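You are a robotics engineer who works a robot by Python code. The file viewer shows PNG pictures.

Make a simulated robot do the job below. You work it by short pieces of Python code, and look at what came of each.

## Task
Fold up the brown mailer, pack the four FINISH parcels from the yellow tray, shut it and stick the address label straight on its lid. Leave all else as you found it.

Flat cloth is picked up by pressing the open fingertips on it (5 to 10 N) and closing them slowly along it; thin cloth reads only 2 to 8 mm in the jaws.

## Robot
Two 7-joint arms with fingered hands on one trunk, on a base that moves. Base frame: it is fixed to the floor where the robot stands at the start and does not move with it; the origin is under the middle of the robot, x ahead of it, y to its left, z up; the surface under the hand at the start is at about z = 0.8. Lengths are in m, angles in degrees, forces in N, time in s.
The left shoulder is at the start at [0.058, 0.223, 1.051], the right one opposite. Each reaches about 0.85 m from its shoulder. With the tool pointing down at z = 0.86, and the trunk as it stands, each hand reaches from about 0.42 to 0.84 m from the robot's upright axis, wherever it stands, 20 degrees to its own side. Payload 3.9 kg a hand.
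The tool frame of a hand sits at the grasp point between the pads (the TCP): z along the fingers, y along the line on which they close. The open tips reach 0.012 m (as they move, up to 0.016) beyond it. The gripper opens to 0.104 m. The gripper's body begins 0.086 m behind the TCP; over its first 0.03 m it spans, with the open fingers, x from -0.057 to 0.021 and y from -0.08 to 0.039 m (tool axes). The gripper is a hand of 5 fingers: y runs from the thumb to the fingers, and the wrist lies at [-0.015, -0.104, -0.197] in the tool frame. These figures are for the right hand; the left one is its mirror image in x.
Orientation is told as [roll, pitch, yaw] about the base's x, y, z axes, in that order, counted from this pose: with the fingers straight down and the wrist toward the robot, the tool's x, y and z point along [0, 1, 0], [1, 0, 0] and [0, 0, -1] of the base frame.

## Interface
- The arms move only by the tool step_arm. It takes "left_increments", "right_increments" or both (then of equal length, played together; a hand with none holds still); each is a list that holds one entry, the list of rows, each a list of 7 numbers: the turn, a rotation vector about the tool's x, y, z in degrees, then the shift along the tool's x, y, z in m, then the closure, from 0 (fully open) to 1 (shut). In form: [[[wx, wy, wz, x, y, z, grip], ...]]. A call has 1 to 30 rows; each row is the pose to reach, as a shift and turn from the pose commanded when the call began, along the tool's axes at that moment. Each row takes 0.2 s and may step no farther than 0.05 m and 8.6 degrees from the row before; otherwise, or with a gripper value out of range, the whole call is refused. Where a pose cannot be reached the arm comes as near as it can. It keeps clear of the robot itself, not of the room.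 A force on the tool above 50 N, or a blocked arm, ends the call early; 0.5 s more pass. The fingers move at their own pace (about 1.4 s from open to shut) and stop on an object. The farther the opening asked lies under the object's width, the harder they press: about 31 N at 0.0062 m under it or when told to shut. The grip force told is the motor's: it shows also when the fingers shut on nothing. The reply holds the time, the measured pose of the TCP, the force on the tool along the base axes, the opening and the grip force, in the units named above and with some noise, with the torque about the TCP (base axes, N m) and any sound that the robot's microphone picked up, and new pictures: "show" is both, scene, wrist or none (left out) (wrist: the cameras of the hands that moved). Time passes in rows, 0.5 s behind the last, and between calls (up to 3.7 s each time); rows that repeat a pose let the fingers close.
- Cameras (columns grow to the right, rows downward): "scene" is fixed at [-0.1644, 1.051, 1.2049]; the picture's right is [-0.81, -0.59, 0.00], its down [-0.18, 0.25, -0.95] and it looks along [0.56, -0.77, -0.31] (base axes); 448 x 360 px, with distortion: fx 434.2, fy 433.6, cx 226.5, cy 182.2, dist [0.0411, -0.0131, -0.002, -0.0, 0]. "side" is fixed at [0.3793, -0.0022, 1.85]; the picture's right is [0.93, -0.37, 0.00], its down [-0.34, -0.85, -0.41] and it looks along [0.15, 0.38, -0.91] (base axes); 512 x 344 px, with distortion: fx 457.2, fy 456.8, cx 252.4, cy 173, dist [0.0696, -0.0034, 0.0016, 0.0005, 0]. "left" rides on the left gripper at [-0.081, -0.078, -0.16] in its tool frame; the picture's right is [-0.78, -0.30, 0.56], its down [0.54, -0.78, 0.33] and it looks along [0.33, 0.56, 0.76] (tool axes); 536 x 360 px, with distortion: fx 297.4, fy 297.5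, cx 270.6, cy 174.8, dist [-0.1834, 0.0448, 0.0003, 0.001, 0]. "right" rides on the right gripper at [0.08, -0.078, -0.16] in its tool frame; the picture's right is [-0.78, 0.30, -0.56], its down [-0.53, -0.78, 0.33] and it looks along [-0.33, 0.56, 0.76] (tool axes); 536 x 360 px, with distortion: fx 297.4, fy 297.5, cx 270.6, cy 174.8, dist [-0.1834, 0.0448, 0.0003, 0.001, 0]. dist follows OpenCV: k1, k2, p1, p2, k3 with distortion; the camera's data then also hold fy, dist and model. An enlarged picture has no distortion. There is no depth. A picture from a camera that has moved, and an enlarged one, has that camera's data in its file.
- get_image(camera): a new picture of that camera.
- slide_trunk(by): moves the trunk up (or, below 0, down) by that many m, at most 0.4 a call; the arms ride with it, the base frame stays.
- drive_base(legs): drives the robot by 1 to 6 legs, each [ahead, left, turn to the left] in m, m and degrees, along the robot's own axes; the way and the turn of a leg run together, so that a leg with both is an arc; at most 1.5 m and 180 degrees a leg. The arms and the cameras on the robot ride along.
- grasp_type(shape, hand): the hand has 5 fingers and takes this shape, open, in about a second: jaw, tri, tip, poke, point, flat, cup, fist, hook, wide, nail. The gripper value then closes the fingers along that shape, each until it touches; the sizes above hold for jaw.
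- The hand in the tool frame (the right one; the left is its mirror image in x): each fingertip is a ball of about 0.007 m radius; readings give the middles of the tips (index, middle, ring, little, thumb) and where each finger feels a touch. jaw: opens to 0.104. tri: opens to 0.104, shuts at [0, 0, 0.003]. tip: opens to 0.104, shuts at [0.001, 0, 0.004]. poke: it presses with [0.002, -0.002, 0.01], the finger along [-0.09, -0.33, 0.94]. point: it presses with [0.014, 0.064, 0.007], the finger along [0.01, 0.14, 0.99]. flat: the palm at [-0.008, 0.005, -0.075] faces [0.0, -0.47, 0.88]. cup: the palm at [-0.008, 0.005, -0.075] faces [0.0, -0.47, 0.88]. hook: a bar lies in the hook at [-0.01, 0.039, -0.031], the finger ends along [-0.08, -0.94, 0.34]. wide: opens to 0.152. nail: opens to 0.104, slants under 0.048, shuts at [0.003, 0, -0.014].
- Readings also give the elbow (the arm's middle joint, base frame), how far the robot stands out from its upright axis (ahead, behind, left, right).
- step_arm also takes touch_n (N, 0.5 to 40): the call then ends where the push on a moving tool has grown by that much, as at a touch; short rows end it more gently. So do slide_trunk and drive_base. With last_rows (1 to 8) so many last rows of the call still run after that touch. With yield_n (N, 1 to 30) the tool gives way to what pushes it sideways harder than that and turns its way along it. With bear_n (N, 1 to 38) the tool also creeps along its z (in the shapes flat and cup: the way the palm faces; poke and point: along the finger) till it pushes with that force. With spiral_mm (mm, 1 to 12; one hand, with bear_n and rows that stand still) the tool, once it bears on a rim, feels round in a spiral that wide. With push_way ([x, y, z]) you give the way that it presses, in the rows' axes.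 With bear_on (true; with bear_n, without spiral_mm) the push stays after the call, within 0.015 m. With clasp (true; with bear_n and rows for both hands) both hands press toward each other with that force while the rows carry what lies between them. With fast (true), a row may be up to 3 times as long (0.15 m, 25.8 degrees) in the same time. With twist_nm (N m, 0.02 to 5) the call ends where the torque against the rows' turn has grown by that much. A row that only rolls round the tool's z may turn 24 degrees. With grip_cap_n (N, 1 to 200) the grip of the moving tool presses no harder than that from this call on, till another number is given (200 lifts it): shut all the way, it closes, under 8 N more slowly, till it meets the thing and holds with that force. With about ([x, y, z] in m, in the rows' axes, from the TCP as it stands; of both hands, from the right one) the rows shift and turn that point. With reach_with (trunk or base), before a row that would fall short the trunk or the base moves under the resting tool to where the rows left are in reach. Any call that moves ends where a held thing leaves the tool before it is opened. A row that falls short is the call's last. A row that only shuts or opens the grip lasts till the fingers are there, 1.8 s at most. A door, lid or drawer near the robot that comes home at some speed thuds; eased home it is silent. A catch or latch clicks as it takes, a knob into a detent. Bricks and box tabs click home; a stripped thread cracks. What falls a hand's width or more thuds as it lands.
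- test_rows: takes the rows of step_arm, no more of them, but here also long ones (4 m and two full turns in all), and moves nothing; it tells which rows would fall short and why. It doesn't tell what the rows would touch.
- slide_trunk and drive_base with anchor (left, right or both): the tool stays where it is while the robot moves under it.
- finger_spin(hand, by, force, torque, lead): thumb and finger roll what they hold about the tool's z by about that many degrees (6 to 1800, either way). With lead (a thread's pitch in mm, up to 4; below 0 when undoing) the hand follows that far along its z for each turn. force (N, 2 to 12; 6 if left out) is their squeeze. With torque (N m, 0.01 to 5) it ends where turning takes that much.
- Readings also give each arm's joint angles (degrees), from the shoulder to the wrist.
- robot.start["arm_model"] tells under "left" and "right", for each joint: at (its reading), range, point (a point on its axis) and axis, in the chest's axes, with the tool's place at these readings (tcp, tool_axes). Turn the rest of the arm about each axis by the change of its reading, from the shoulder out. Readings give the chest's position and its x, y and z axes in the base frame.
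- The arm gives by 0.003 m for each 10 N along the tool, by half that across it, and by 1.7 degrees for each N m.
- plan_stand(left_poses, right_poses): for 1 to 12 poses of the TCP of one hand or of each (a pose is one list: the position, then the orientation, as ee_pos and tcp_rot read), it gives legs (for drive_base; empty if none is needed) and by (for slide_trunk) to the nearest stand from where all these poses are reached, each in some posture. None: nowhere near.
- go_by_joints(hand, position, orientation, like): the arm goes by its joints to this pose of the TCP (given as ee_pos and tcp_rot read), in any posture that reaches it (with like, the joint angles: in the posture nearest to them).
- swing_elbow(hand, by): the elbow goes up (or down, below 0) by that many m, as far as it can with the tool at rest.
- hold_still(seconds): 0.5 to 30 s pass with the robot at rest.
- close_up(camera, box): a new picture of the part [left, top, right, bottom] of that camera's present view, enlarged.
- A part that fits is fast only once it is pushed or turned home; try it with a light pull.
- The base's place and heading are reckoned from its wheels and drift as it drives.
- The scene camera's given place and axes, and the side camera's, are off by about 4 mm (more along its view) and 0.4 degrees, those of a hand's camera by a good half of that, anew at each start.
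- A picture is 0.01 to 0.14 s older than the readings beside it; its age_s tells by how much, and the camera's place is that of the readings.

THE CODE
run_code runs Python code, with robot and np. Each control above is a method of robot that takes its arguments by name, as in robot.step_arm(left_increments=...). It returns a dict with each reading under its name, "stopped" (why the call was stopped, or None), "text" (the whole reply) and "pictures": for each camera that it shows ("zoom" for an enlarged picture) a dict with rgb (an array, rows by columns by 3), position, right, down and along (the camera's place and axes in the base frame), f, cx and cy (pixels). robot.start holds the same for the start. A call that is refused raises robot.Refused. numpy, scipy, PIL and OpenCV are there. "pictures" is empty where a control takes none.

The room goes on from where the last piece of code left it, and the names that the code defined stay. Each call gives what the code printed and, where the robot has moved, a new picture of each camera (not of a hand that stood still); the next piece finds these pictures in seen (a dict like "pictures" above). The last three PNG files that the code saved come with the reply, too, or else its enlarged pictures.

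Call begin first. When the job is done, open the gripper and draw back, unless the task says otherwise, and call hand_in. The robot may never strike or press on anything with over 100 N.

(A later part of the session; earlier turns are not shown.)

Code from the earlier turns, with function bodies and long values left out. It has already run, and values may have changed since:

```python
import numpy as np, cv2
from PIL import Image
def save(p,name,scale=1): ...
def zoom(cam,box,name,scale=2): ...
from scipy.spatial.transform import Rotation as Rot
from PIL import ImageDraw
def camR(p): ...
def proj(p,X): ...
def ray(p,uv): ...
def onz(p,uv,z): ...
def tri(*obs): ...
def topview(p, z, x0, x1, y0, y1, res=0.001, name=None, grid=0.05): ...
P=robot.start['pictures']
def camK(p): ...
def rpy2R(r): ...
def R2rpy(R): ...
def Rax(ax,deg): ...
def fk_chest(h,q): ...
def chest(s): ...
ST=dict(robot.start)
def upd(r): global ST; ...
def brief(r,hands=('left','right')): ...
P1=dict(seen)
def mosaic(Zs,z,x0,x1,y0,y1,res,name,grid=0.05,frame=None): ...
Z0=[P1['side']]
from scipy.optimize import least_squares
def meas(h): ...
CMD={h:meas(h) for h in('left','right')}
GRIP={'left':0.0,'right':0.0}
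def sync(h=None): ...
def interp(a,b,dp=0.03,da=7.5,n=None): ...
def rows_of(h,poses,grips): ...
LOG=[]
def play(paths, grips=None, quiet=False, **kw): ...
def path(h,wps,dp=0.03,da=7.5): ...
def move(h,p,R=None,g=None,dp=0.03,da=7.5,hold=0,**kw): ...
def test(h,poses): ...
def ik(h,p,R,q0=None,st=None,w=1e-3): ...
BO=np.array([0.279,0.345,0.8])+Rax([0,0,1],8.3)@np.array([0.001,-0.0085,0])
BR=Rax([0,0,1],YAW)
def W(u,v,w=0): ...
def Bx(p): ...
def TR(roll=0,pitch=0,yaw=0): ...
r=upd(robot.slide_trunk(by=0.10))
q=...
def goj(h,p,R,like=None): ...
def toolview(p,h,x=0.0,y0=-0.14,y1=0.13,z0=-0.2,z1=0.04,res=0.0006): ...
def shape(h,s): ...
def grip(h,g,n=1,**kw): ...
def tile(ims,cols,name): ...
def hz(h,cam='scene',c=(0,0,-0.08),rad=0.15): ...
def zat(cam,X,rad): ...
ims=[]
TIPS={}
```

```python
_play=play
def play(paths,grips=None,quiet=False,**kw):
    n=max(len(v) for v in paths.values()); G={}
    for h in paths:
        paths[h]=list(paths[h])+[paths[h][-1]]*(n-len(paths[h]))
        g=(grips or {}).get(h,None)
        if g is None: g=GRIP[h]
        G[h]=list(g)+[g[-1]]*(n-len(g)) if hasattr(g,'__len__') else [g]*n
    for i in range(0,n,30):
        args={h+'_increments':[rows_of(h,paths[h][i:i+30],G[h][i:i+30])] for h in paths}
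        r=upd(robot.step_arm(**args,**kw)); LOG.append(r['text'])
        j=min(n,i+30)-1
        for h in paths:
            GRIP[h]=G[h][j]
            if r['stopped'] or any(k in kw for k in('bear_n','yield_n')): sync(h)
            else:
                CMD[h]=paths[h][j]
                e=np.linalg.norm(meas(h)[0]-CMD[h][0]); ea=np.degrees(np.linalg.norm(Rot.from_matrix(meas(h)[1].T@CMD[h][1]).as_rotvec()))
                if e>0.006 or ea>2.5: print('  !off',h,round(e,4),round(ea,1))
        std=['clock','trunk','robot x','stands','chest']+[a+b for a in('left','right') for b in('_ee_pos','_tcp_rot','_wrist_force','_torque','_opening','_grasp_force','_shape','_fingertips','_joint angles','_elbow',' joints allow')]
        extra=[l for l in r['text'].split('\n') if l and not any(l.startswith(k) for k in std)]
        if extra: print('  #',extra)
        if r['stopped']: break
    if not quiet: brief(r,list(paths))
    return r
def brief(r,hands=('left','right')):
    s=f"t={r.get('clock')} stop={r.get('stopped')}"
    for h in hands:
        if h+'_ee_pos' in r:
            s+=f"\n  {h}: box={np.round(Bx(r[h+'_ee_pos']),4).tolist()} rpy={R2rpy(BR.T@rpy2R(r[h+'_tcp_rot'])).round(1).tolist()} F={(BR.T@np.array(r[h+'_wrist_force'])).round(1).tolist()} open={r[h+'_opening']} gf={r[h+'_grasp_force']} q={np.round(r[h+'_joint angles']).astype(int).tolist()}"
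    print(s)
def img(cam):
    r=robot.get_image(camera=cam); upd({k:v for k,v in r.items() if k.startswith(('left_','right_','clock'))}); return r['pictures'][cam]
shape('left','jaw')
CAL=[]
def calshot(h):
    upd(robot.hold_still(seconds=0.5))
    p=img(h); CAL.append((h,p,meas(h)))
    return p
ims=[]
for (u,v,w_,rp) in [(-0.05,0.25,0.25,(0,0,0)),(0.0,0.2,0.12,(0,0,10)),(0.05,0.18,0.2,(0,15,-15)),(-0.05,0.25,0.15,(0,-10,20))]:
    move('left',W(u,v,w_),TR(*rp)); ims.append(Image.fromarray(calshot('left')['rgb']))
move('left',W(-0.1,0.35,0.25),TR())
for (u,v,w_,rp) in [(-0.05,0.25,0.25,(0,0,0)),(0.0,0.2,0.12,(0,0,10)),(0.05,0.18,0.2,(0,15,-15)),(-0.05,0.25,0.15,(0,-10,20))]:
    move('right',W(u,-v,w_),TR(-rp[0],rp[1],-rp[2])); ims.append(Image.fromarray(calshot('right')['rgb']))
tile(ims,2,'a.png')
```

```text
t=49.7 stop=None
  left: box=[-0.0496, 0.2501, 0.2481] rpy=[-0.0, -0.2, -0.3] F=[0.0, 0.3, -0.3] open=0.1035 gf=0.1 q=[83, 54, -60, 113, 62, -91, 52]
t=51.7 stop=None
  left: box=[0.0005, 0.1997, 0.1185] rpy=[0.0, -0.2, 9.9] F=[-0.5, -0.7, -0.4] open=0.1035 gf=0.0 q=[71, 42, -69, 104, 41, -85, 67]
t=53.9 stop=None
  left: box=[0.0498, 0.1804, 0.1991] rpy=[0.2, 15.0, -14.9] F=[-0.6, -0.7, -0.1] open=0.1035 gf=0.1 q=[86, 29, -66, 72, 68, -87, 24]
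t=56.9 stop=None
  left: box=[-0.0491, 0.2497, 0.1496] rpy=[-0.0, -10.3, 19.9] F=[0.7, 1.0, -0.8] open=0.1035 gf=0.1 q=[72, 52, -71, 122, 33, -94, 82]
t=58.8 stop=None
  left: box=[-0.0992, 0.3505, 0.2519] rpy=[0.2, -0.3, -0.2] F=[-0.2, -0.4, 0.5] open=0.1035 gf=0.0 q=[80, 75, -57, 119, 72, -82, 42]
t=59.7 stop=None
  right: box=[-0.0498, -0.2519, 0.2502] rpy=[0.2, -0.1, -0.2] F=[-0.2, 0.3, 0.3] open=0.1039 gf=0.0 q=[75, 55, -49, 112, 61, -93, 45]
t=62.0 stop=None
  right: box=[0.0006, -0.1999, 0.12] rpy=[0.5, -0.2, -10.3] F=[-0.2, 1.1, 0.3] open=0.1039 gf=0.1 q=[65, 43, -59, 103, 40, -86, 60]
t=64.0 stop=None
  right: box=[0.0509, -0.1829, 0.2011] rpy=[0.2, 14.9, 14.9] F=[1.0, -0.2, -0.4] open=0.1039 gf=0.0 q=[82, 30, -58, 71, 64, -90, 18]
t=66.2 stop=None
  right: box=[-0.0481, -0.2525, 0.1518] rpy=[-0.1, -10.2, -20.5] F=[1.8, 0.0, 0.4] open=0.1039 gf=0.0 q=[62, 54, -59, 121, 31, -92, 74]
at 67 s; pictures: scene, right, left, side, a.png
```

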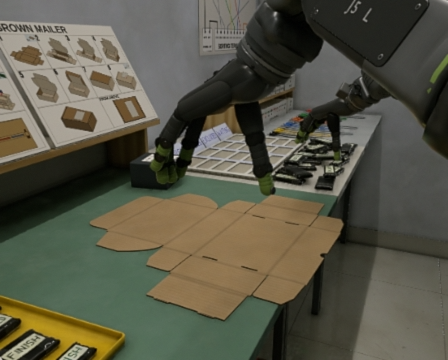

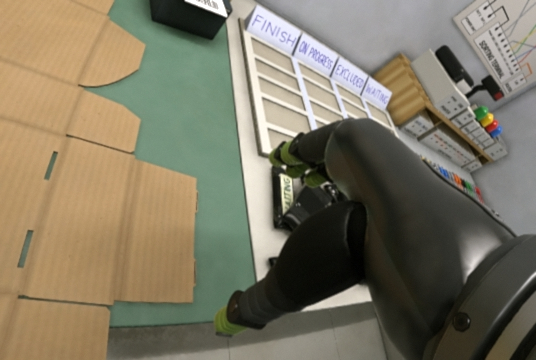

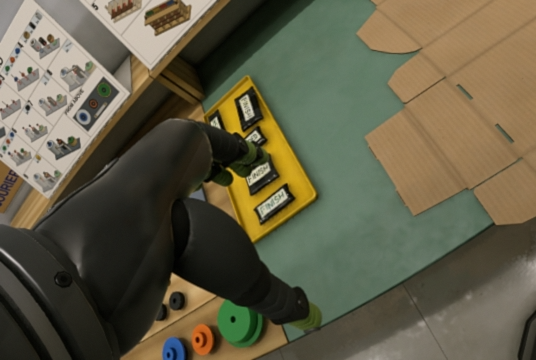

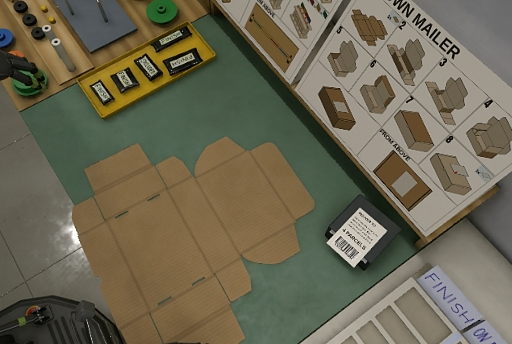

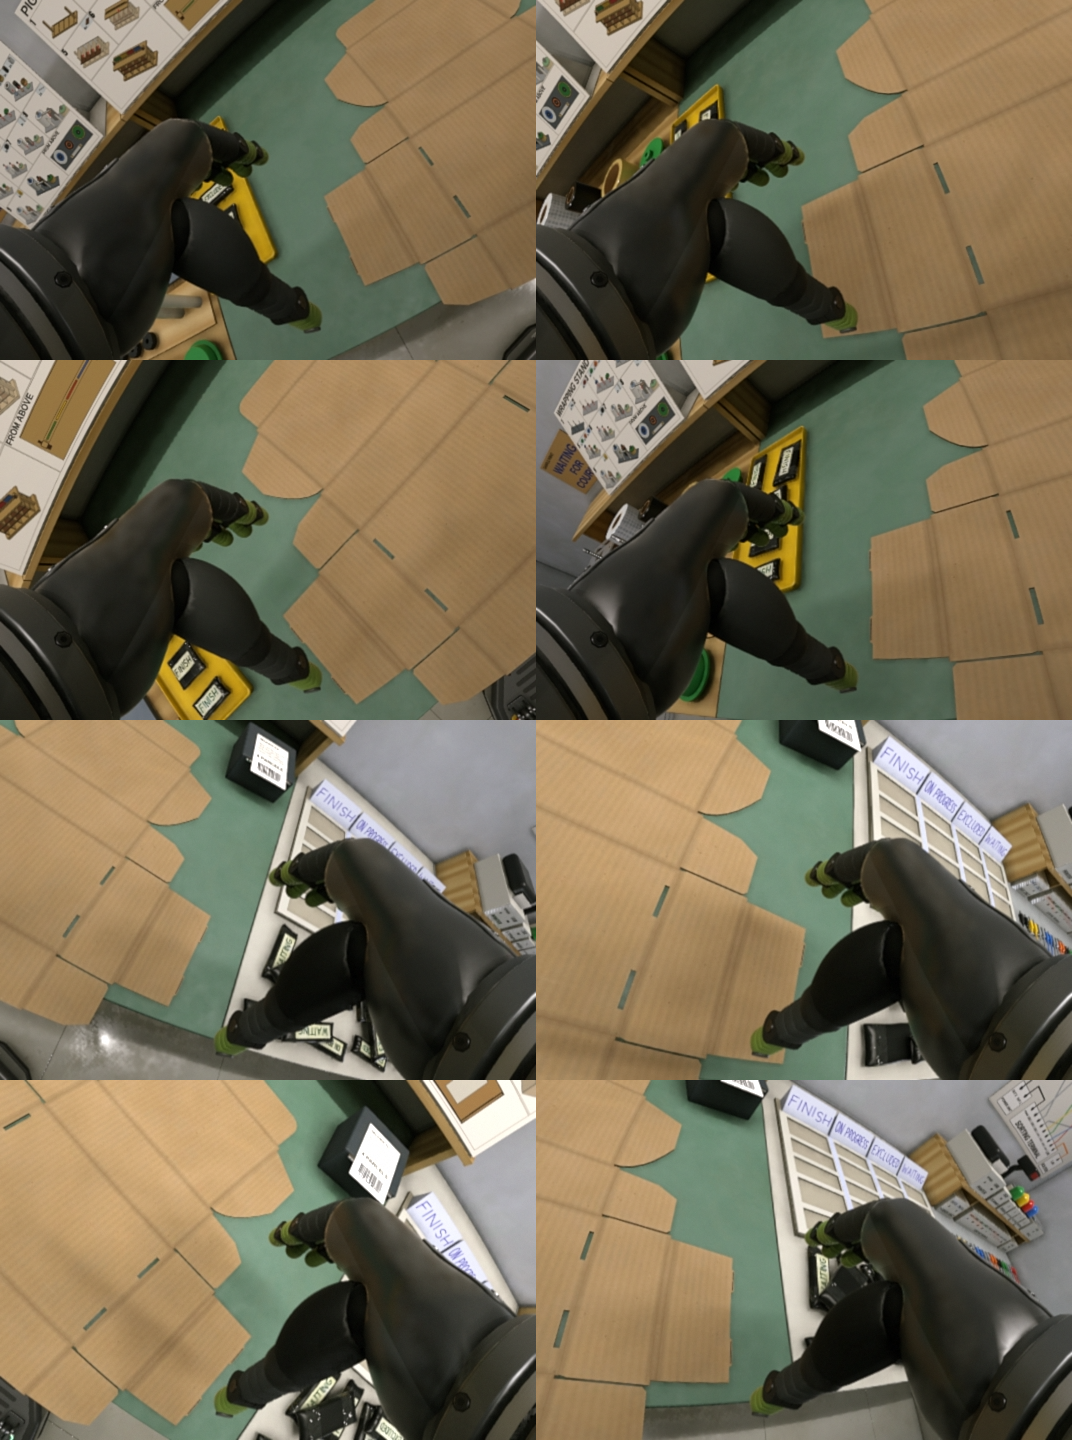

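```python
def tips(h):
    tp,tR=meas(h); return tp+np.array(ST[h+'_fingertips'])@tR.T
def avg(h,n=4):
    ps=[];Rs=[];Fs=[]
    for i in range(n):
        r=upd(robot.hold_still(seconds=0.5)); ps.append(r[h+'_ee_pos']); Rs.append(r[h+'_tcp_rot']); Fs.append(r[h+'_wrist_force'])
    ST[h+'_ee_pos']=np.mean(ps,0); ST[h+'_tcp_rot']=np.mean(Rs,0)
    return np.mean(ps,0),np.std(ps,0),np.mean(Fs,0)
shape('right','poke')
TOUCH=[]
for (u,v) in [(0.13,-0.24),(0.0,-0.17)]:
    move('right',W(u,v,0.04),TR(),quiet=True)
    print('free',avg('right',2))
    r=move('right',W(u,v,-0.005),TR(),dp=0.003,touch_n=2)
    print(r['text'] if u>0.1 else '')
    print(avg('right')); print('tip',Bx(tips('right')[0]))
    TOUCH.append((tips('right')[0],zat('scene',tips('right')[0],0.06),zat('side',tips('right')[0],0.06) if u>0.1 else None))
    move('right',W(u,v,0.04),TR(),quiet=True)
def mark(p,Xs,scale=2,col=(255,0,0),gam=0.7):
    I=Image.fromarray((255*(p['rgb']/255.)**gam).astype(np.uint8)); I=I.resize((int(I.width*scale),int(I.height*scale)),Image.LANCZOS); D=ImageDraw.Draw(I)
    if len(Xs):
      for u,v in (proj(p,Xs)+0.5)*scale-0.5: D.ellipse([u-3,v-3,u+3,v+3],outline=col)
    return I
tile([mark(TOUCH[0][1],[TOUCH[0][0]],1.3),mark(TOUCH[0][2],[TOUCH[0][0]],1.3),mark(TOUCH[1][1],[TOUCH[1][0]],1.3)],2,'a.png')
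```

```text
free (array([0.44625, 0.11595, 0.8417 ]), array([5.e-05, 5.e-05, 0.e+00]), array([ 0.35, -0.05,  0.05]))
  # ['right_touch: [[0.0044, 0.0038, 0.0108], -, -, -, -]', "stopped in row 12 (right hand): the force on the tool changed by as much as was asked; the commanded pose now lies on the row's line, as far along as the tool got"]
t=74.4 stop=stopped in row 12 (right hand): the force on the tool changed by as much as was asked; the commanded pose now lies on the row's line, as far along as the tool got
  right: box=[0.1322, -0.2423, 0.0104] rpy=[0.0, -0.1, -0.6] F=[-0.2, -1.3, 1.4] open=0.0 gf=0.0 q=[66, 29, -63, 56, 47, -54, 28]
clock: 74.4
left_ee_pos: [0.1299, 0.6688, 1.0511]
left_tcp_rot: [0.0, -0.1, 8.4]
left_wrist_force: [0.2, 0.0, 0.8]
left_torque: [0.02, -0.02, 0.0]
left_opening: 0.1035
left_grasp_force: 0.0
left_shape: jaw
left_fingertips: [[-0.0063, 0.0588, 0.0037], [0.0105, 0.059, 0.0039], [0.0285, 0.0606, 0.0002], [0.043, 0.0577, -0.0191], [0.0008, -0.0596, 0.0021]]
left_joint angles: [79.9, 75.1, -56.9, 119.3, 71.8, -82.0, 42.1]
left_elbow: [-0.2165, 0.8169, 1.1443]
right_ee_pos: [0.4478, 0.1166, 0.8104]
right_tcp_rot: [0.0, -0.1, 7.9]
right_wrist_force: [0.0, -1.3, 1.4]
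right_torque: [-0.04, -0.05, 0.0]
right_opening: 0.0
right_grasp_force: 0.0
right_shape: poke
right_fingertips: [[0.0013, 0.0002, 0.0038], [-0.0087, -0.0036, -0.0471], [-0.0254, -0.0073, -0.0543], [-0.0378, -0.0092, -0.0614], [0.0067, -0.0033, -0.0406]]
right_touch: [[0.0044, 0.0038, 0.0108], -, -, -, -]
right_joint angles: [65.8, 28.9, -62.6, 56.2, 46.6, -53.5, 28.2]
right_elbow: [0.0759, -0.0493, 1.0338]
right joints allow a turn about the tool's z of: [70.0, -40.0]
trunk travel left (down, up): [-0.274, 0.117]
robot x, y, heading: [-0.267, 0.2727, 8.2]
stands out: [0.727, 0.381, 0.609, 0.441]
chest position: [-0.2806, 0.2703, 1.1592]
chest axes: [[0.9885, 0.1416, -0.0523], [-0.1418, 0.9899, -0.0008], [0.0517, 0.0082, 0.9986]]
stopped in row 12 (right hand): the force on the tool changed by as much as was asked; the commanded pose now lies on the row's line, as far along as the tool got
(array([0.44715 , 0.116975, 0.810975]), array([0.00026926, 0.0002586 , 0.00038971]), array([-0.175,  0.1  ,  1.3  ]))
tip [ 0.13156636 -0.23917672  0.00727004]
free (array([0.304 , 0.1686, 0.8423]), array([0., 0., 0.]), array([ 0.8 , -0.25, -0.35]))
  # ["stopped in row 11 (right hand): the force on the tool changed by as much as was asked; the commanded pose now lies on the row's line, as far along as the tool got"]
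t=82.6 stop=stopped in row 11 (right hand): the force on the tool changed by as much as was asked; the commanded pose now lies on the row's line, as far along as the tool got
  right: box=[-0.0017, -0.1702, 0.0137] rpy=[-0.2, 0.1, 0.1] F=[0.4, 0.7, -0.4] open=0.0 gf=0.1 q=[55, 40, -64, 97, 33, -70, 54]

(array([0.304175, 0.16825 , 0.813825]), array([2.04633819e-04, 5.00000000e-05, 1.63935963e-04]), array([-0.025,  0.15 ,  0.775]))
tip [-0.00120064 -0.16803566  0.01061804]
at 85 s; pictures: scene, right, side, a.png
```

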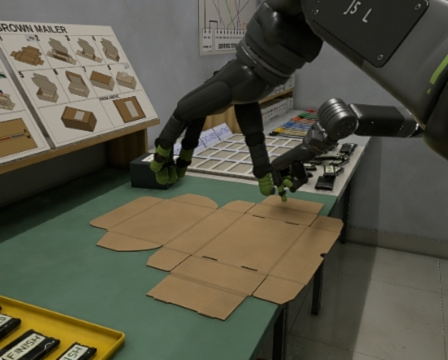

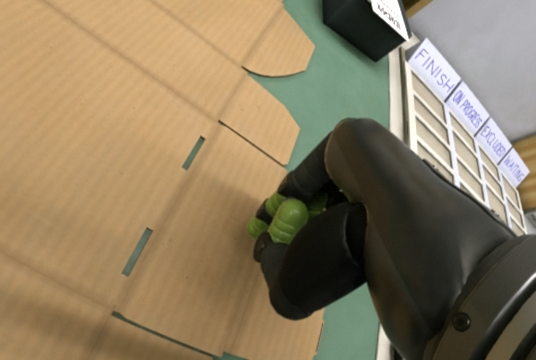

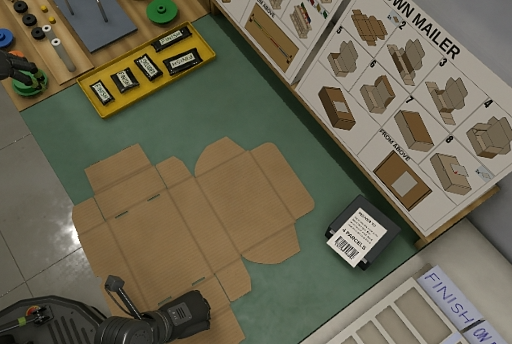

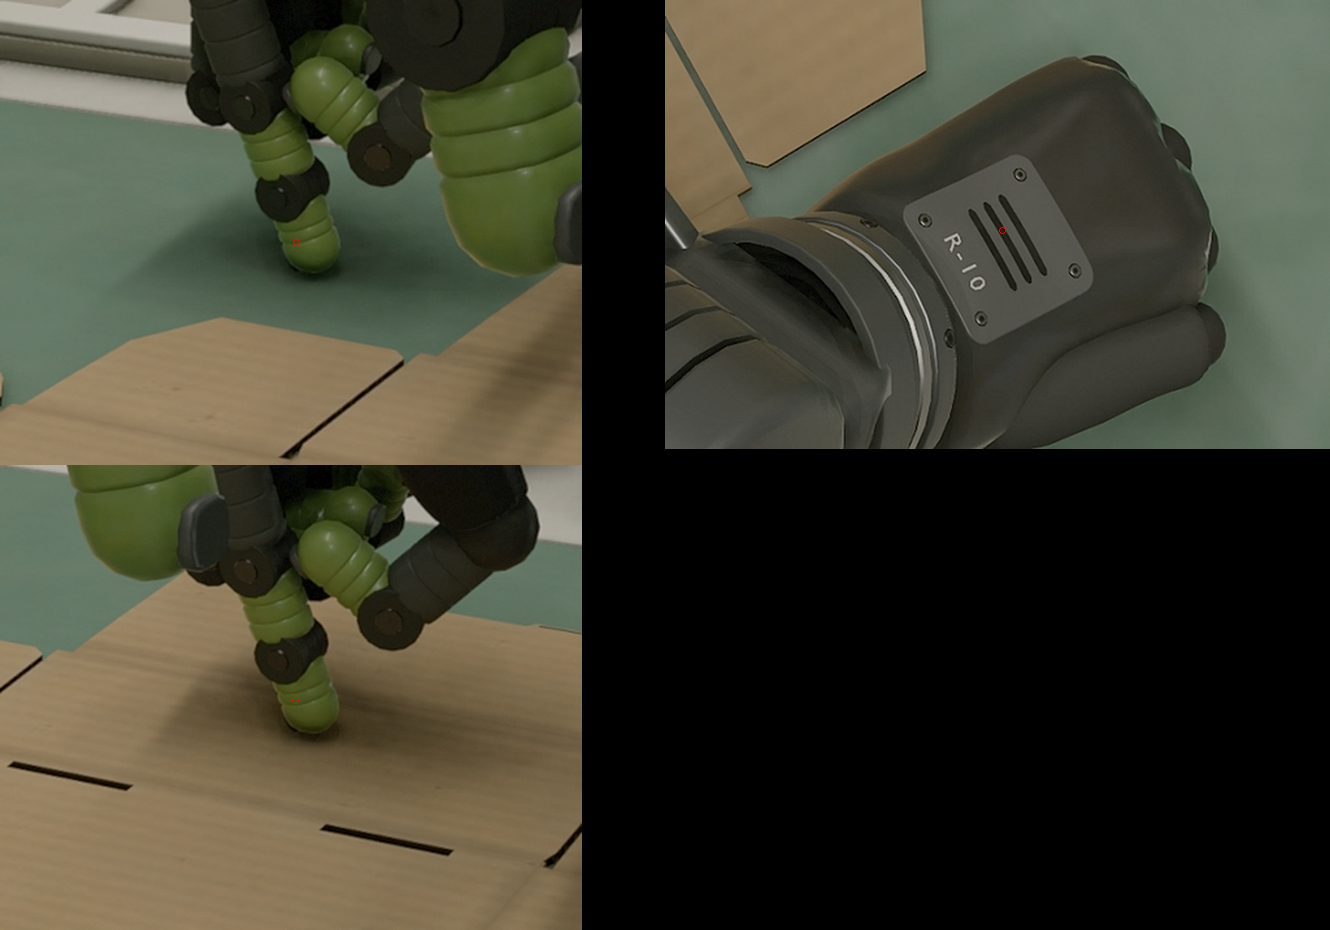

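```python
def rect(Zs,w,u0,u1,v0,v1,res=0.0005):
    us=np.arange(u1,u0,-res); vs=np.arange(v1,v0,-res); V,U=np.meshgrid(vs,us)
    Wd=np.stack([U.ravel(),V.ravel(),np.full(U.size,w)],1)@BR.T+BO
    out=np.zeros(U.shape+(3,),np.uint8); M=np.zeros(U.shape,bool)
    for p in Zs:
        uv=proj(p,Wd).reshape(U.shape+(2,)).astype(np.float32); H,Wd_=p['rgb'].shape[:2]
        m=(uv[...,0]>1)&(uv[...,0]<Wd_-2)&(uv[...,1]>1)&(uv[...,1]<H-2)
        im=cv2.remap(p['rgb'],uv[...,0],uv[...,1],cv2.INTER_CUBIC); out[m]=im[m]; M|=m
    return out,M
def feat(im):
    f=im.astype(np.float32)+3; return cv2.GaussianBlur(np.log(f[...,0]/f[...,1])+0.25*np.log(f[...,0]),(0,0),1.5)
FE=[(u,s*v) for s in(1,-1) for u,v in[(0.042,0.117),(-0.042,0.117),(0.08,0.122),(-0.08,0.122),(0.08,0.197),(-0.08,0.197),(0.073,0.2745),(-0.073,0.2745),(0.135,0.195),(0.155,0.115),(0.278,0.1765),(0.305,0.112),(0.37,0.103)]]
def matchf(p,S=0.012,Hh=0.022):
    out=[]
    for (u,v) in FE:
        a,ma=rect(Z0,0.002,u-Hh,u+Hh,v-Hh,v+Hh); b,mb=rect([p],0.002,u-Hh-S,u+Hh+S,v-Hh-S,v+Hh+S)
        if ma.mean()<1 or mb.mean()<0.93: continue
        c=cv2.matchTemplate(feat(b),feat(a),cv2.TM_CCOEFF_NORMED); _,mx,_,(j,i)=cv2.minMaxLoc(c)
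        if mx<0.85 or min(i,j)==0 or i==c.shape[0]-1 or j==c.shape[1]-1: continue
        di=0.5*(c[i-1,j]-c[i+1,j])/(c[i-1,j]-2*c[i,j]+c[i+1,j]); dj=0.5*(c[i,j-1]-c[i,j+1])/(c[i,j-1]-2*c[i,j]+c[i,j+1])
        du=S-(i+di)*0.0005; dv=S-(j+dj)*0.0005
        out.append(((u,v),proj(p,W(u+du,v+dv,0.002))[0],(du,dv)))
    return out
OBS=[(h,p,ms,matchf(p)) for h,p,ms in CAL]
for h,p,ms,o in OBS: print(h,len(o),np.mean([x[2] for x in o],0).round(4),np.std([x[2] for x in o],0).round(4))
ZS=robot.close_up(camera='scene',box=[80,150,350,360])['pictures']['zoom']
osc=matchf(P1['scene'],S=0.02); print('scene',len(osc),np.mean([x[2] for x in osc],0).round(4),np.std([x[2] for x in osc],0).round(4))
def corr(p,c):
    # c: shift(3) and rotvec(3) in camera axes
    Rc=camR(p); q=dict(p); q['position']=np.array(p['position'])+Rc.T@c[:3]
    Rn=Rot.from_rotvec(c[3:6]).as_matrix()@Rc; q['right'],q['down'],q['along']=Rn; return q
def res(x):
    o=[]; Rb=BR@Rax([0,0,1],x[2]); 
    for h,p,ms,ob in OBS:
        q=corr(p,x[4:10] if h=='left' else x[10:16])
        X=np.array([[a[0][0]*(1+x[3]),a[0][1]*(1+x[3]),0.0022] for a in ob])@Rb.T+BO+[x[0],x[1],0]
        o.append((proj(q,X)-np.array([a[1] for a in ob])).ravel()/0.8)
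    o+= [x[4:7]/0.0015,x[7:10]/0.003,x[10:13]/0.0015,x[13:16]/0.003,[x[3]/0.01]]
    return np.concatenate(o)
s=least_squares(res,np.zeros(16),loss='soft_l1'); print(s.x.round(4),np.sqrt(np.mean(res(s.x)**2)))
```

```text
left 12 [0.007  0.0008] [0.0007 0.0012]
left 10 [0.0052 0.0015] [0.0008 0.0007]
left 13 [0.0041 0.0005] [0.0009 0.0012]
left 9 [0.0074 0.003 ] [0.0011 0.0015]
right 9 [0.0002 0.0058] [0.001  0.0005]
right 9 [0.0006 0.0043] [0.0008 0.0006]
right 11 [-0.0016  0.0039] [0.0007 0.0011]
right 6 [0.0014 0.0041] [0.0008 0.0006]
scene 15 [ 0.0007 -0.0025] [0.0021 0.0041]
[ 5.000e-04  2.700e-03 -4.895e-01  5.000e-03 -8.000e-04  1.900e-03
 -2.300e-03  2.300e-03 -4.000e-04 -2.200e-03  1.000e-03  2.000e-04
  4.000e-04  3.300e-03 -5.900e-03 -0.000e+00] 0.5814433913214568
at 85 s; pictures: 122_zoom.png
```

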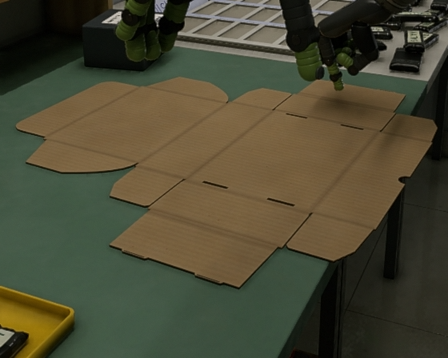

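```python
CC={'left':s.x[4:10].copy(),'right':s.x[10:16].copy()}
BO_old,BR_old=BO.copy(),BR.copy(); SC=1+s.x[3]
BOn=BO+[s.x[0],s.x[1],0]; BRn=BR@Rax([0,0,1],s.x[2])
def true_pt(u,v): return BOn+BRn@np.array([u*SC,v*SC,0.0022])
sideobs=[(P1['side'],true_pt(u,v),proj(P1['side'],W(u,v,0.002))[0],0.3) for u,v in FE]
sceneobs=[(P1['scene'],true_pt(*a[0]),a[1],0.6) for a in osc]
sceneobs+=[(TOUCH[0][1],TOUCH[0][0],np.array([313,246])/1.3,3.0),(TOUCH[1][1],TOUCH[1][0],np.array([311,243])/1.3,3.0)]
def fitcam(obs):
    def f(c): return np.concatenate([(proj(corr(p,c),X)[0]-uv)/sg for p,X,uv,sg in obs]+[c[:3]/0.006,c[3:]/0.007])
    s=least_squares(f,np.zeros(6),loss='soft_l1'); print(s.x.round(4),np.abs(f(s.x)).max().round(2),np.sqrt(np.mean(f(s.x)**2)).round(2)); return s.x
CC['side']=fitcam(sideobs); CC['scene']=fitcam(sceneobs)
BO,BR=BOn,BRn; YAW=np.degrees(np.arctan2(BR[1,0],BR[0,0])); print(BO,YAW)
def C(cam,p): 
    q=corr(p,CC[cam]); q['cam']=cam; return q
def pic(cam): return C(cam,img(cam))
def zat(cam,X,rad):
    p=P[cam] if cam in('scene','side') else img(cam)
    p=C(cam,p); uv=proj(p,X)[0]; d=np.linalg.norm(X-p['position']); s=rad*p['f']/d
    H,Wd=p['rgb'].shape[:2]; sx=s*Wd/H
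    box=[int(max(0,uv[0]-sx)),int(max(0,uv[1]-s)),int(min(Wd,uv[0]+sx)),int(min(H,uv[1]+s))]
    return C(cam,robot.close_up(camera=cam,box=box)['pictures']['zoom'])
# wire model
A_,B_=0.0799,0.1236
DIM=dict(a=A_,b=B_,hf=0.0724,hb=0.0739,be=0.1206,ear=0.0754,lid=0.1548,bl=0.1131,tuck=0.0683,bt=0.1085,hs=0.0744,strip=0.0065,hi=0.0714)
ANG=dict(F=0,B=0,L=0,T=0,DL=0,DR=0,EFL=0,EFR=0,EBL=0,EBR=0,SL=0,SR=0,S1L=0,S1R=0,S2L=0,S2R=0)
POSE=np.zeros(3) # du,dv,dyaw of the mailer in the work frame
def model(ang=None,pose=None):
    a=dict(ANG); a.update(ang or {}); ps=POSE if pose is None else pose; d=DIM
    def child(T,o,dirv,th):
        # frame: x outward from hinge, y along the hinge, z inside normal
        x=np.array([dirv[0],dirv[1],0.]); z=np.array([0,0,1.]); y=np.cross(z,x)
        M=np.eye(4); M[:3,:3]=np.stack([x,y,z],1)@Rax([0,1,0],-th); M[:3,3]=[o[0],o[1],0]; return T@M
    T0=np.eye(4); T0[:3,:3]=BR@Rax([0,0,1],ps[2]); T0[:3,3]=W(ps[0],ps[1],0.0012)
    Pn={'floor':(T0,[(-d['a'],-d['b']),(d['a'],-d['b']),(d['a'],d['b']),(-d['a'],d['b'])])}
    def rc(L,hw,hw2=None): hw2=hw2 or hw; return [(0,-hw),(L,-hw2),(L,hw2),(0,hw)]
    TF=child(T0,(-d['a'],0),(-1,0),a['F']); Pn['F']=(TF,rc(d['hf'],d['be']))
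    TB=child(T0,(d['a'],0),(1,0),a['B']); Pn['B']=(TB,rc(d['hb'],d['be']))
    TL=child(TB,(d['hb'],0),(1,0),a['L']); Pn['L']=(TL,rc(d['lid'],d['bl']))
    TT=child(TL,(d['lid'],0),(1,0),a['T']); Pn['T']=(TT,[(0,-d['bt']),(0.047,-d['bt']),(0.062,-0.102),(d['tuck'],-0.087),(d['tuck'],0.087),(0.062,0.102),(0.047,d['bt']),(0,d['bt'])])
    ear=[(0,0.003),(0.0754,0.003),(0.0754,0.055),(0.051,0.067),(0,0.071)]
    dust=[(0,0.002),(0.011,0.004),(0.022,0.011),(0.032,0.019),(0.043,0.032),(0.054,0.049),(0.0643,0.068),(0.0643,0.126),(0,0.148)]
    for nm,sg in(('L',1),('R',-1)):
        Pn['EB'+nm]=(child(TB,(0,sg*d['be']),(0,sg),a['EB'+nm]),[(x,-sg*y) for x,y in ear])
        Pn['EF'+nm]=(child(TF,(0,-sg*d['be']),(0,-sg),a['EF'+nm]),[(x,sg*y) for x,y in ear])
        Pn['D'+nm]=(child(TL,(0,sg*d['bl']),(0,sg),a['D'+nm]),[(x,-sg*y) for x,y in dust])
        TS=child(T0,(0,sg*d['b']),(0,sg),a['S'+nm]); Pn['S'+nm]=(TS,rc(d['hs'],0.081))
        T1=child(TS,(d['hs'],0),(1,0),a['S1'+nm]); Pn['S1'+nm]=(T1,rc(d['strip'],0.077))
        T2=child(T1,(d['strip'],0),(1,0),a['S2'+nm]); Pn['S2'+nm]=(T2,rc(d['hi'],0.0765,0.0735))
    return {k:(T,np.array([(T@np.array([x,y,0,1]))[:3] for x,y in poly])) for k,(T,poly) in Pn.items()}
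def overlay(p,scale=2,ang=None,pose=None,only=None,pts=(),gam=0.7):
    I=mark(p,pts,scale,gam=gam); D=ImageDraw.Draw(I,'RGBA')
    for k,(T,poly) in model(ang,pose).items():
        if only is not None and k not in only: continue
        q=np.vstack([poly,poly[:1]]); q=np.vstack([np.linspace(q[i],q[i+1],8) for i in range(len(poly))])
        uv=(proj(p,q)+0.5)*scale-0.5
        for i in range(len(uv)-1):
            if uv[i,0]>-1e3 and uv[i+1,0]>-1e3: D.line([tuple(uv[i]),tuple(uv[i+1])],fill=(0,255,255,150))
    return I
overlay(C('scene',ZS),2.2,pts=list(tips('right'))+list(tips('left'))).save('a.png')
overlay(pic('side'),2.2,pts=list(tips('right'))+list(tips('left'))).save('b.png')
overlay(pic('right'),2,pts=list(tips('right'))).save('c.png')
```

```text
[-0.0012 -0.0014 -0.005  -0.0003 -0.0029 -0.0079] 1.14 0.2
[-0.0054 -0.0019  0.0009  0.0019 -0.001   0.0058] 1.29 0.53
[0.28173336 0.3394492  0.8       ] 8.010473498724968
at 85 s; pictures: a.png, b.png, c.png
```

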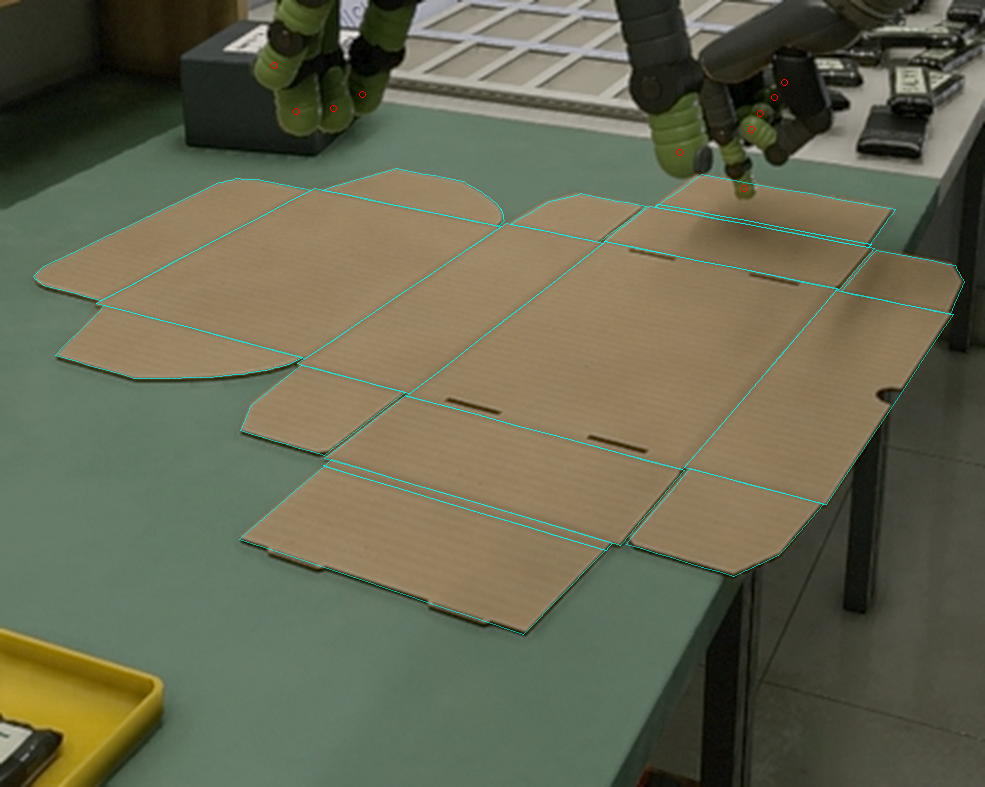

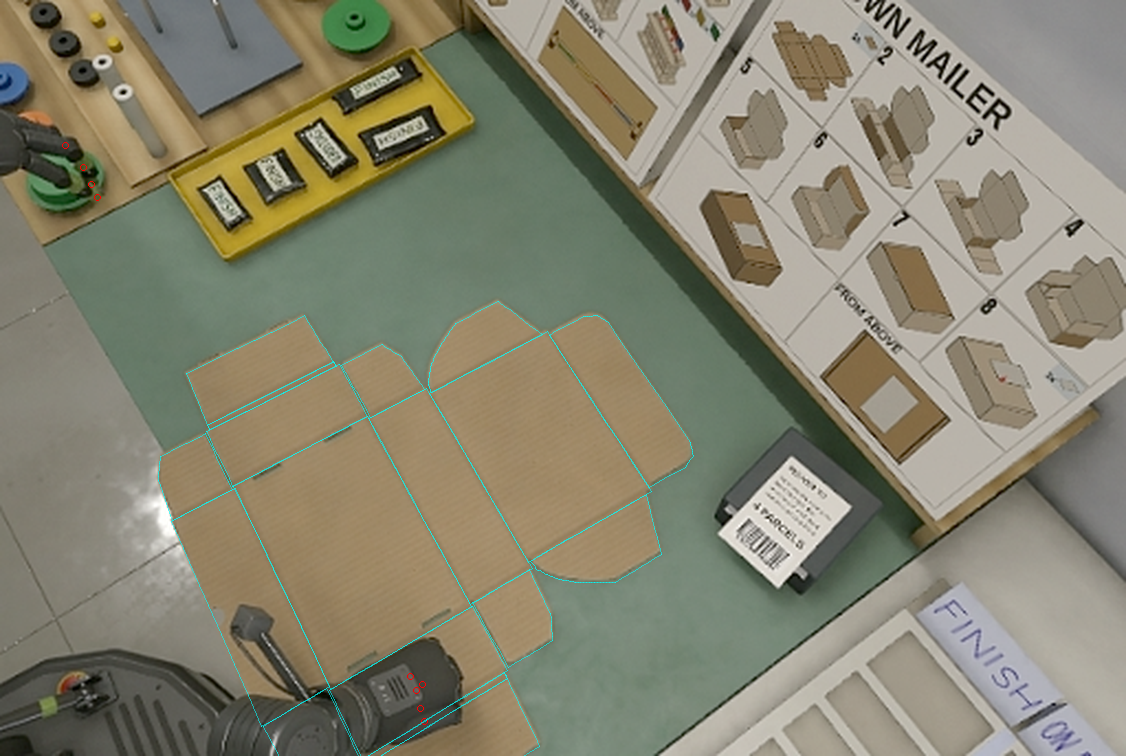

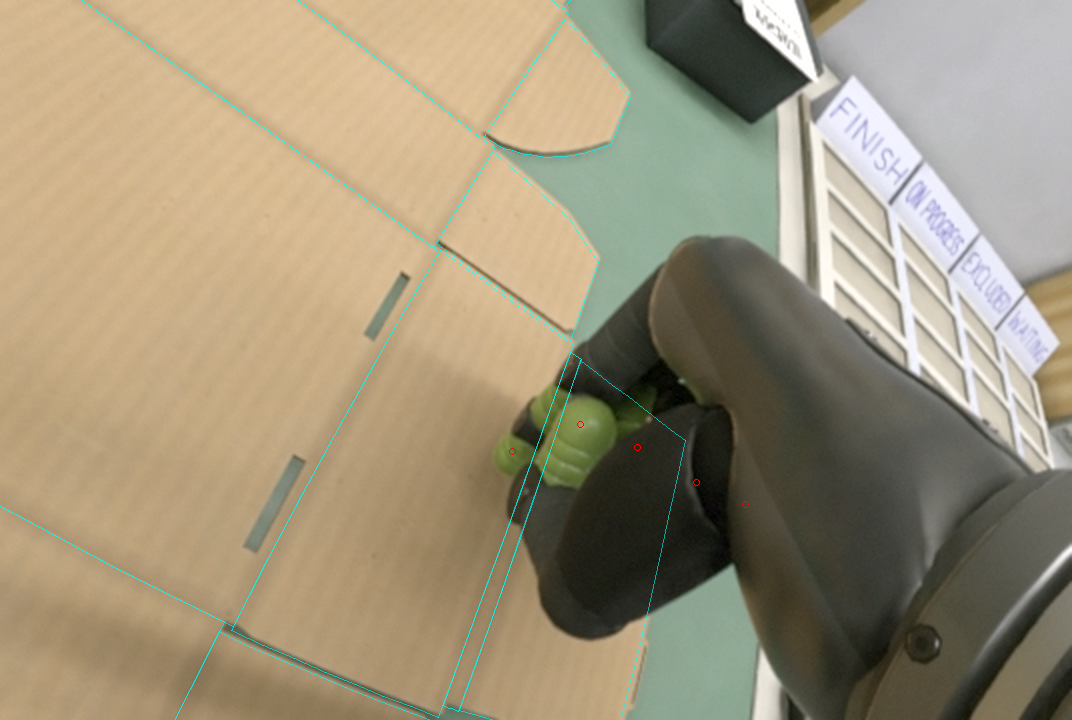

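```python
def tipoff(h,i): return np.array(ST[h+'_fingertips'][i])
def at(pt,R,off): return (np.array(pt)-R@np.array(off),R)
def chk(h,poses,every=1):
    q=np.array(ST[h+'_joint angles'])
    for p,R in poses[::every]:
        q,e,ea,pts=ik(h,p,R,q); print('   ',Bx(p).round(3),q.round(0),round(e,3),round(ea,1),'elb',Bx(pts[3]).round(2),'wr',Bx(pts[5]).round(2))
def press(h,F,z_hi=0.006,z_lo=-0.01):
    p,R=CMD[h]
    r=move(h,p+[0,0,-0.03],R,dp=0.003,touch_n=2.5,quiet=True)
    r=play({h:[CMD[h]]*6},bear_n=F,bear_on=True,push_way=[float(x) for x in CMD[h][1].T@np.array([0,0,-1.])])
    return r
move('right',W(-0.1,-0.25,0.15),TR())
shape('right','flat')
print(ST['right_fingertips'])
move('left',W(0.01,0.05,0.10),TR(0,0,-75))
move('left',W(0.01,0.05,0.025),TR(0,0,-75))
r=press('left',12); print(r['text'])
Rr=TR(0,-25,25); off=tipoff('right',1)
def arcF(th,r=0.055,v=-0.03,o=0.0085):
    t=np.radians(th); return W(-A_-r*np.cos(t)-o*np.sin(t),v,0.001+r*np.sin(t)-o*np.cos(t))
pp=[at(W(-0.19,-0.03,0.05),Rr,off),at(W(-0.18,-0.03,-0.02),Rr,off),at(W(-0.135,-0.03,-0.02),Rr,off)]+[at(arcF(t),Rr,off) for t in(0,45,90,125)]
chk('right',pp); print(test('right',pp))
```

```text
t=87.8 stop=None
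  right: box=[-0.1005, -0.2494, 0.1503] rpy=[0.4, -0.1, -0.0] F=[0.8, 0.1, 0.3] open=0.0 gf=0.1 q=[60, 64, -53, 125, 52, -81, 55]
[[0.0101, 0.093, -0.0201], [-0.0108, 0.099, -0.0133], [-0.0327, 0.0912, -0.0193], [-0.0558, 0.0639, -0.0261], [0.0446, 0.0538, -0.0461]]
t=91.8 stop=None
  left: box=[0.0072, 0.0498, 0.1019] rpy=[0.4, 0.1, -75.0] F=[0.2, 0.4, 0.9] open=0.1035 gf=0.0 q=[73, 24, -66, 73, 87, -67, -34]
t=93.6 stop=None
  left: box=[0.01, 0.0514, 0.026] rpy=[0.2, 0.1, -75.0] F=[-0.0, -0.1, -0.1] open=0.1035 gf=0.1 q=[67, 22, -68, 68, 86, -61, -40]
  # ['left_touch: [-, [0.0079, 0.0603, 0.0115], -, -, -]', "stopped in row 6 (left hand): the force on the tool changed by as much as was asked; the commanded pose now lies on the row's line, as far along as the tool got"]
  # ['left_mean force: [-2.1, 1.62, 8.45]', 'left_still pressing with: 12', 'left_touch: [-, [0.008, 0.061, 0.0121], -, -, [0.0002, -0.0612, 0.0093]]', 'right_mean force: [-0.09, -0.16, 0.1]']
t=96.8 stop=None
  left: box=[0.0105, 0.0491, 0.0129] rpy=[0.6, -1.1, -75.0] F=[-2.2, 2.9, 11.9] open=0.1037 gf=0.0 q=[65, 22, -67, 66, 86, -59, -43]
clock: 96.8
left_ee_pos: [0.2853, 0.3895, 0.8129]
left_tcp_rot: [0.6, -1.1, -67.0]
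left_wrist_force: [-2.6, 2.6, 11.9]
left_mean force: [-2.1, 1.62, 8.45]
left_still pressing with: 12
left_torque: [-0.56, -0.33, -0.02]
left_opening: 0.1037
left_grasp_force: 0.0
left_shape: jaw
left_fingertips: [[-0.0063, 0.0588, 0.0037], [0.011, 0.0573, 0.0042], [0.0285, 0.0606, 0.0002], [0.043, 0.0577, -0.0191], [0.0006, -0.0598, 0.0023]]
left_touch: [-, [0.008, 0.061, 0.0121], -, -, [0.0002, -0.0612, 0.0093]]
left_joint angles: [65.0, 21.7, -67.4, 66.5, 86.2, -59.0, -42.6]
left_elbow: [-0.0122, 0.6386, 1.0203]
right_ee_pos: [0.2171, 0.0768, 0.9507]
right_tcp_rot: [0.4, -0.2, 8.0]
right_wrist_force: [-0.8, -0.1, 1.5]
right_mean force: [-0.09, -0.16, 0.1]
right_torque: [0.02, -0.03, 0.04]
right_opening: 0.0
right_grasp_force: 0.0
right_shape: flat
right_fingertips: [[0.011, 0.0928, -0.0197], [-0.0106, 0.1065, -0.0185], [-0.0332, 0.0985, -0.0232], [-0.0554, 0.0757, -0.0358], [0.0396, 0.0572, -0.0474]]
right_joint angles: [59.8, 63.8, -53.4, 125.3, 51.8, -81.2, 55.0]
right_elbow: [-0.0325, -0.2104, 1.0825]
left joints allow a turn about the tool's z of: [40.0, -170.0]
trunk travel left (down, up): [-0.275, 0.116]
robot x, y, heading: [-0.267, 0.2727, 8.2]
stands out: [0.627, 0.382, 0.406, 0.586]
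chest position: [-0.2813, 0.2673, 1.1605]
chest axes: [[0.9886, 0.1418, -0.0499], [-0.1419, 0.9899, 0.0005], [0.0495, 0.0066, 0.9988]]
    [-0.275 -0.058 -0.012] [ 19.  48. -83. 138. -37. -65.  74.] 0.0 0.0 elb [-0.46 -0.45  0.13] wr [-0.43 -0.15  0.12]
    [-0.265 -0.058 -0.082] [ 17.  46. -84. 124. -44. -57.  83.] 0.0 0.0 elb [-0.47 -0.44  0.12] wr [-0.42 -0.15  0.05]
    [-0.22  -0.058 -0.082] [ 22.  45. -82. 120. -37. -53.  82.] 0.0 0.0 elb [-0.44 -0.43  0.13] wr [-0.37 -0.15  0.05]
    [-0.22  -0.058 -0.069] [ 23.  45. -81. 123. -35. -54.  80.] 0.0 0.0 elb [-0.44 -0.44  0.13] wr [-0.37 -0.15  0.07]
    [-0.21  -0.058 -0.028] [ 27.  47. -81. 129. -28. -58.  75.] 0.0 0.0 elb [-0.42 -0.44  0.14] wr [-0.36 -0.15  0.11]
    [-0.173 -0.058 -0.006] [ 34.  46. -79. 128. -19. -58.  72.] 0.0 0.0 elb [-0.4  -0.44  0.15] wr [-0.33 -0.15  0.13]
    [-0.14  -0.058 -0.011] [ 37.  45. -78. 123. -15. -54.  72.] 0.0 0.0 elb [-0.39 -0.43  0.16] wr [-0.3  -0.15  0.12]
right hand would fall short: row 1 (row 1: joint 4 at its end (1 is at the shoulder); short by 0.15 m and 17.0 degrees; another posture of the arm reaches the last pose; with reach_with the robot looks for a place from which the rows are in reach)
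right fingertips at the last pose, as now bent (base frame): [[0.208, 0.314, 0.849], [0.23, 0.302, 0.853], [0.234, 0.278, 0.854], [0.225, 0.246, 0.855], [0.155, 0.314, 0.858]]
at 97 s; pictures: scene, right, left, side
```

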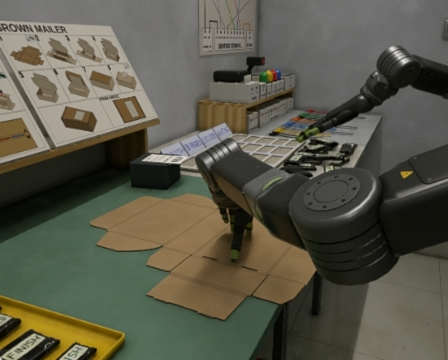

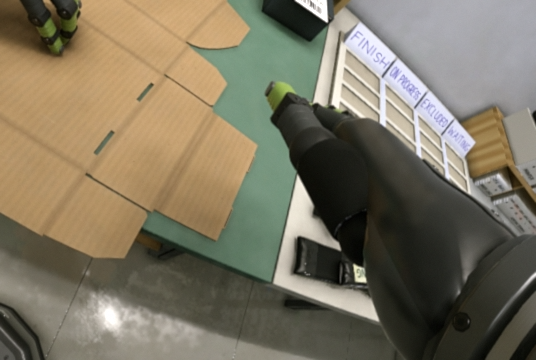

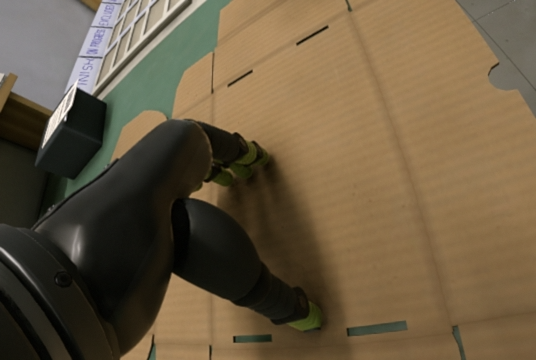

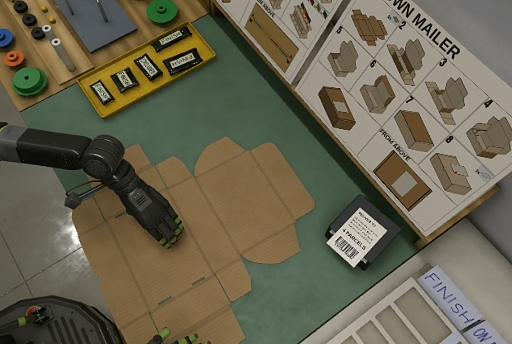

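```python
Rr=TR(0,-18,38); off=tipoff('right',2)
wp=[at(W(-0.15,-0.10,0.10),Rr,off),at(W(-0.17,-0.04,0.05),Rr,off),at(W(-0.17,-0.04,-0.025),Rr,off)]
pp=wp+[at(W(-0.135,-0.04,-0.025),Rr,off)]+[at(arcF(t,v=-0.04),Rr,off) for t in(0,45,90,125)]
chk('right',pp); t=test('right',pp); print(t)
for i in range(5): print((Bx(pp[3][0]+Rr@tipoff('right',i))).round(3))
if 'short' not in t:
    play({'right':path('right',wp)},touch_n=None) if False else play({'right':path('right',wp)})
    print(Bx(tips('right')[0]),Bx(tips('right')[1]),Bx(tips('right')[2]))
```

```text
[-0.239 -0.127  0.047] [  0.  59. -32. 142.  23. -44.  28.] 0.008 1.5 elb [-0.52 -0.49  0.18] wr [-0.35 -0.24  0.2 ]
    [-0.259 -0.067 -0.003] [ -4.  42. -41. 139.   4. -51.  26.] 0.0 0.0 elb [-0.54 -0.43  0.11] wr [-0.38 -0.18  0.15]
    [-0.259 -0.067 -0.078] [ -8.  39. -43. 126.  -1. -37.  25.] 0.0 0.0 elb [-0.56 -0.42  0.1 ] wr [-0.38 -0.18  0.08]
    [-0.224 -0.067 -0.078] [ -1.  39. -44. 122.   4. -38.  24.] 0.0 0.0 elb [-0.53 -0.41  0.09] wr [-0.34 -0.18  0.08]
    [-0.224 -0.067 -0.06 ] [ -0.  40. -43. 125.   6. -41.  24.] 0.0 0.0 elb [-0.53 -0.42  0.1 ] wr [-0.34 -0.18  0.1 ]
    [-0.213 -0.067 -0.019] [  4.  41. -43. 131.  10. -48.  24.] 0.0 0.0 elb [-0.51 -0.42  0.1 ] wr [-0.33 -0.18  0.14]
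    [-0.177 -0.067  0.003] [ 12.  40. -42. 129.  18. -51.  22.] 0.0 0.0 elb [-0.47 -0.42  0.1 ] wr [-0.29 -0.18  0.16]
    [-0.144 -0.067 -0.002] [ 17.  38. -43. 122.  22. -50.  20.] 0.0 0.0 elb [-0.45 -0.41  0.1 ] wr [-0.26 -0.18  0.15]
every row is in reach
right fingertips at the last pose, as now bent (base frame): [[0.197, 0.32, 0.848], [0.222, 0.314, 0.851], [0.231, 0.292, 0.853], [0.229, 0.258, 0.858], [0.147, 0.309, 0.863]]
[-0.166 -0.008 -0.03 ]
[-0.142 -0.017 -0.027]
[-0.135 -0.04  -0.025]
[-0.141 -0.073 -0.02 ]
[-0.217 -0.011 -0.015]
  !off right 0.1683 6.8
  # ['left_still pressing with: 12', 'left_touch: [-, [0.0079, 0.0622, 0.0108], -, -, [-0.0001, -0.0605, 0.0091]]', 'right hand out of reach, approached as far as the arm can: row 7 (row 7: joint 4 at its end (1 is at the shoulder); short by 0.01 m and 2.0 degrees)']
t=99.0 stop=None
  right: box=[-0.2173, -0.1485, 0.0639] rpy=[1.3, -15.4, 31.5] F=[-0.3, -1.0, 0.0] open=0.0 gf=0.0 q=[33, 72, -62, 144, 16, -47, 55]
[-0.15098518 -0.09556063  0.107772  ] [-0.12807404 -0.10681822  0.10978105] [-0.12374131 -0.13078537  0.11169236]
at 99 s; pictures: scene, right, left, side
```

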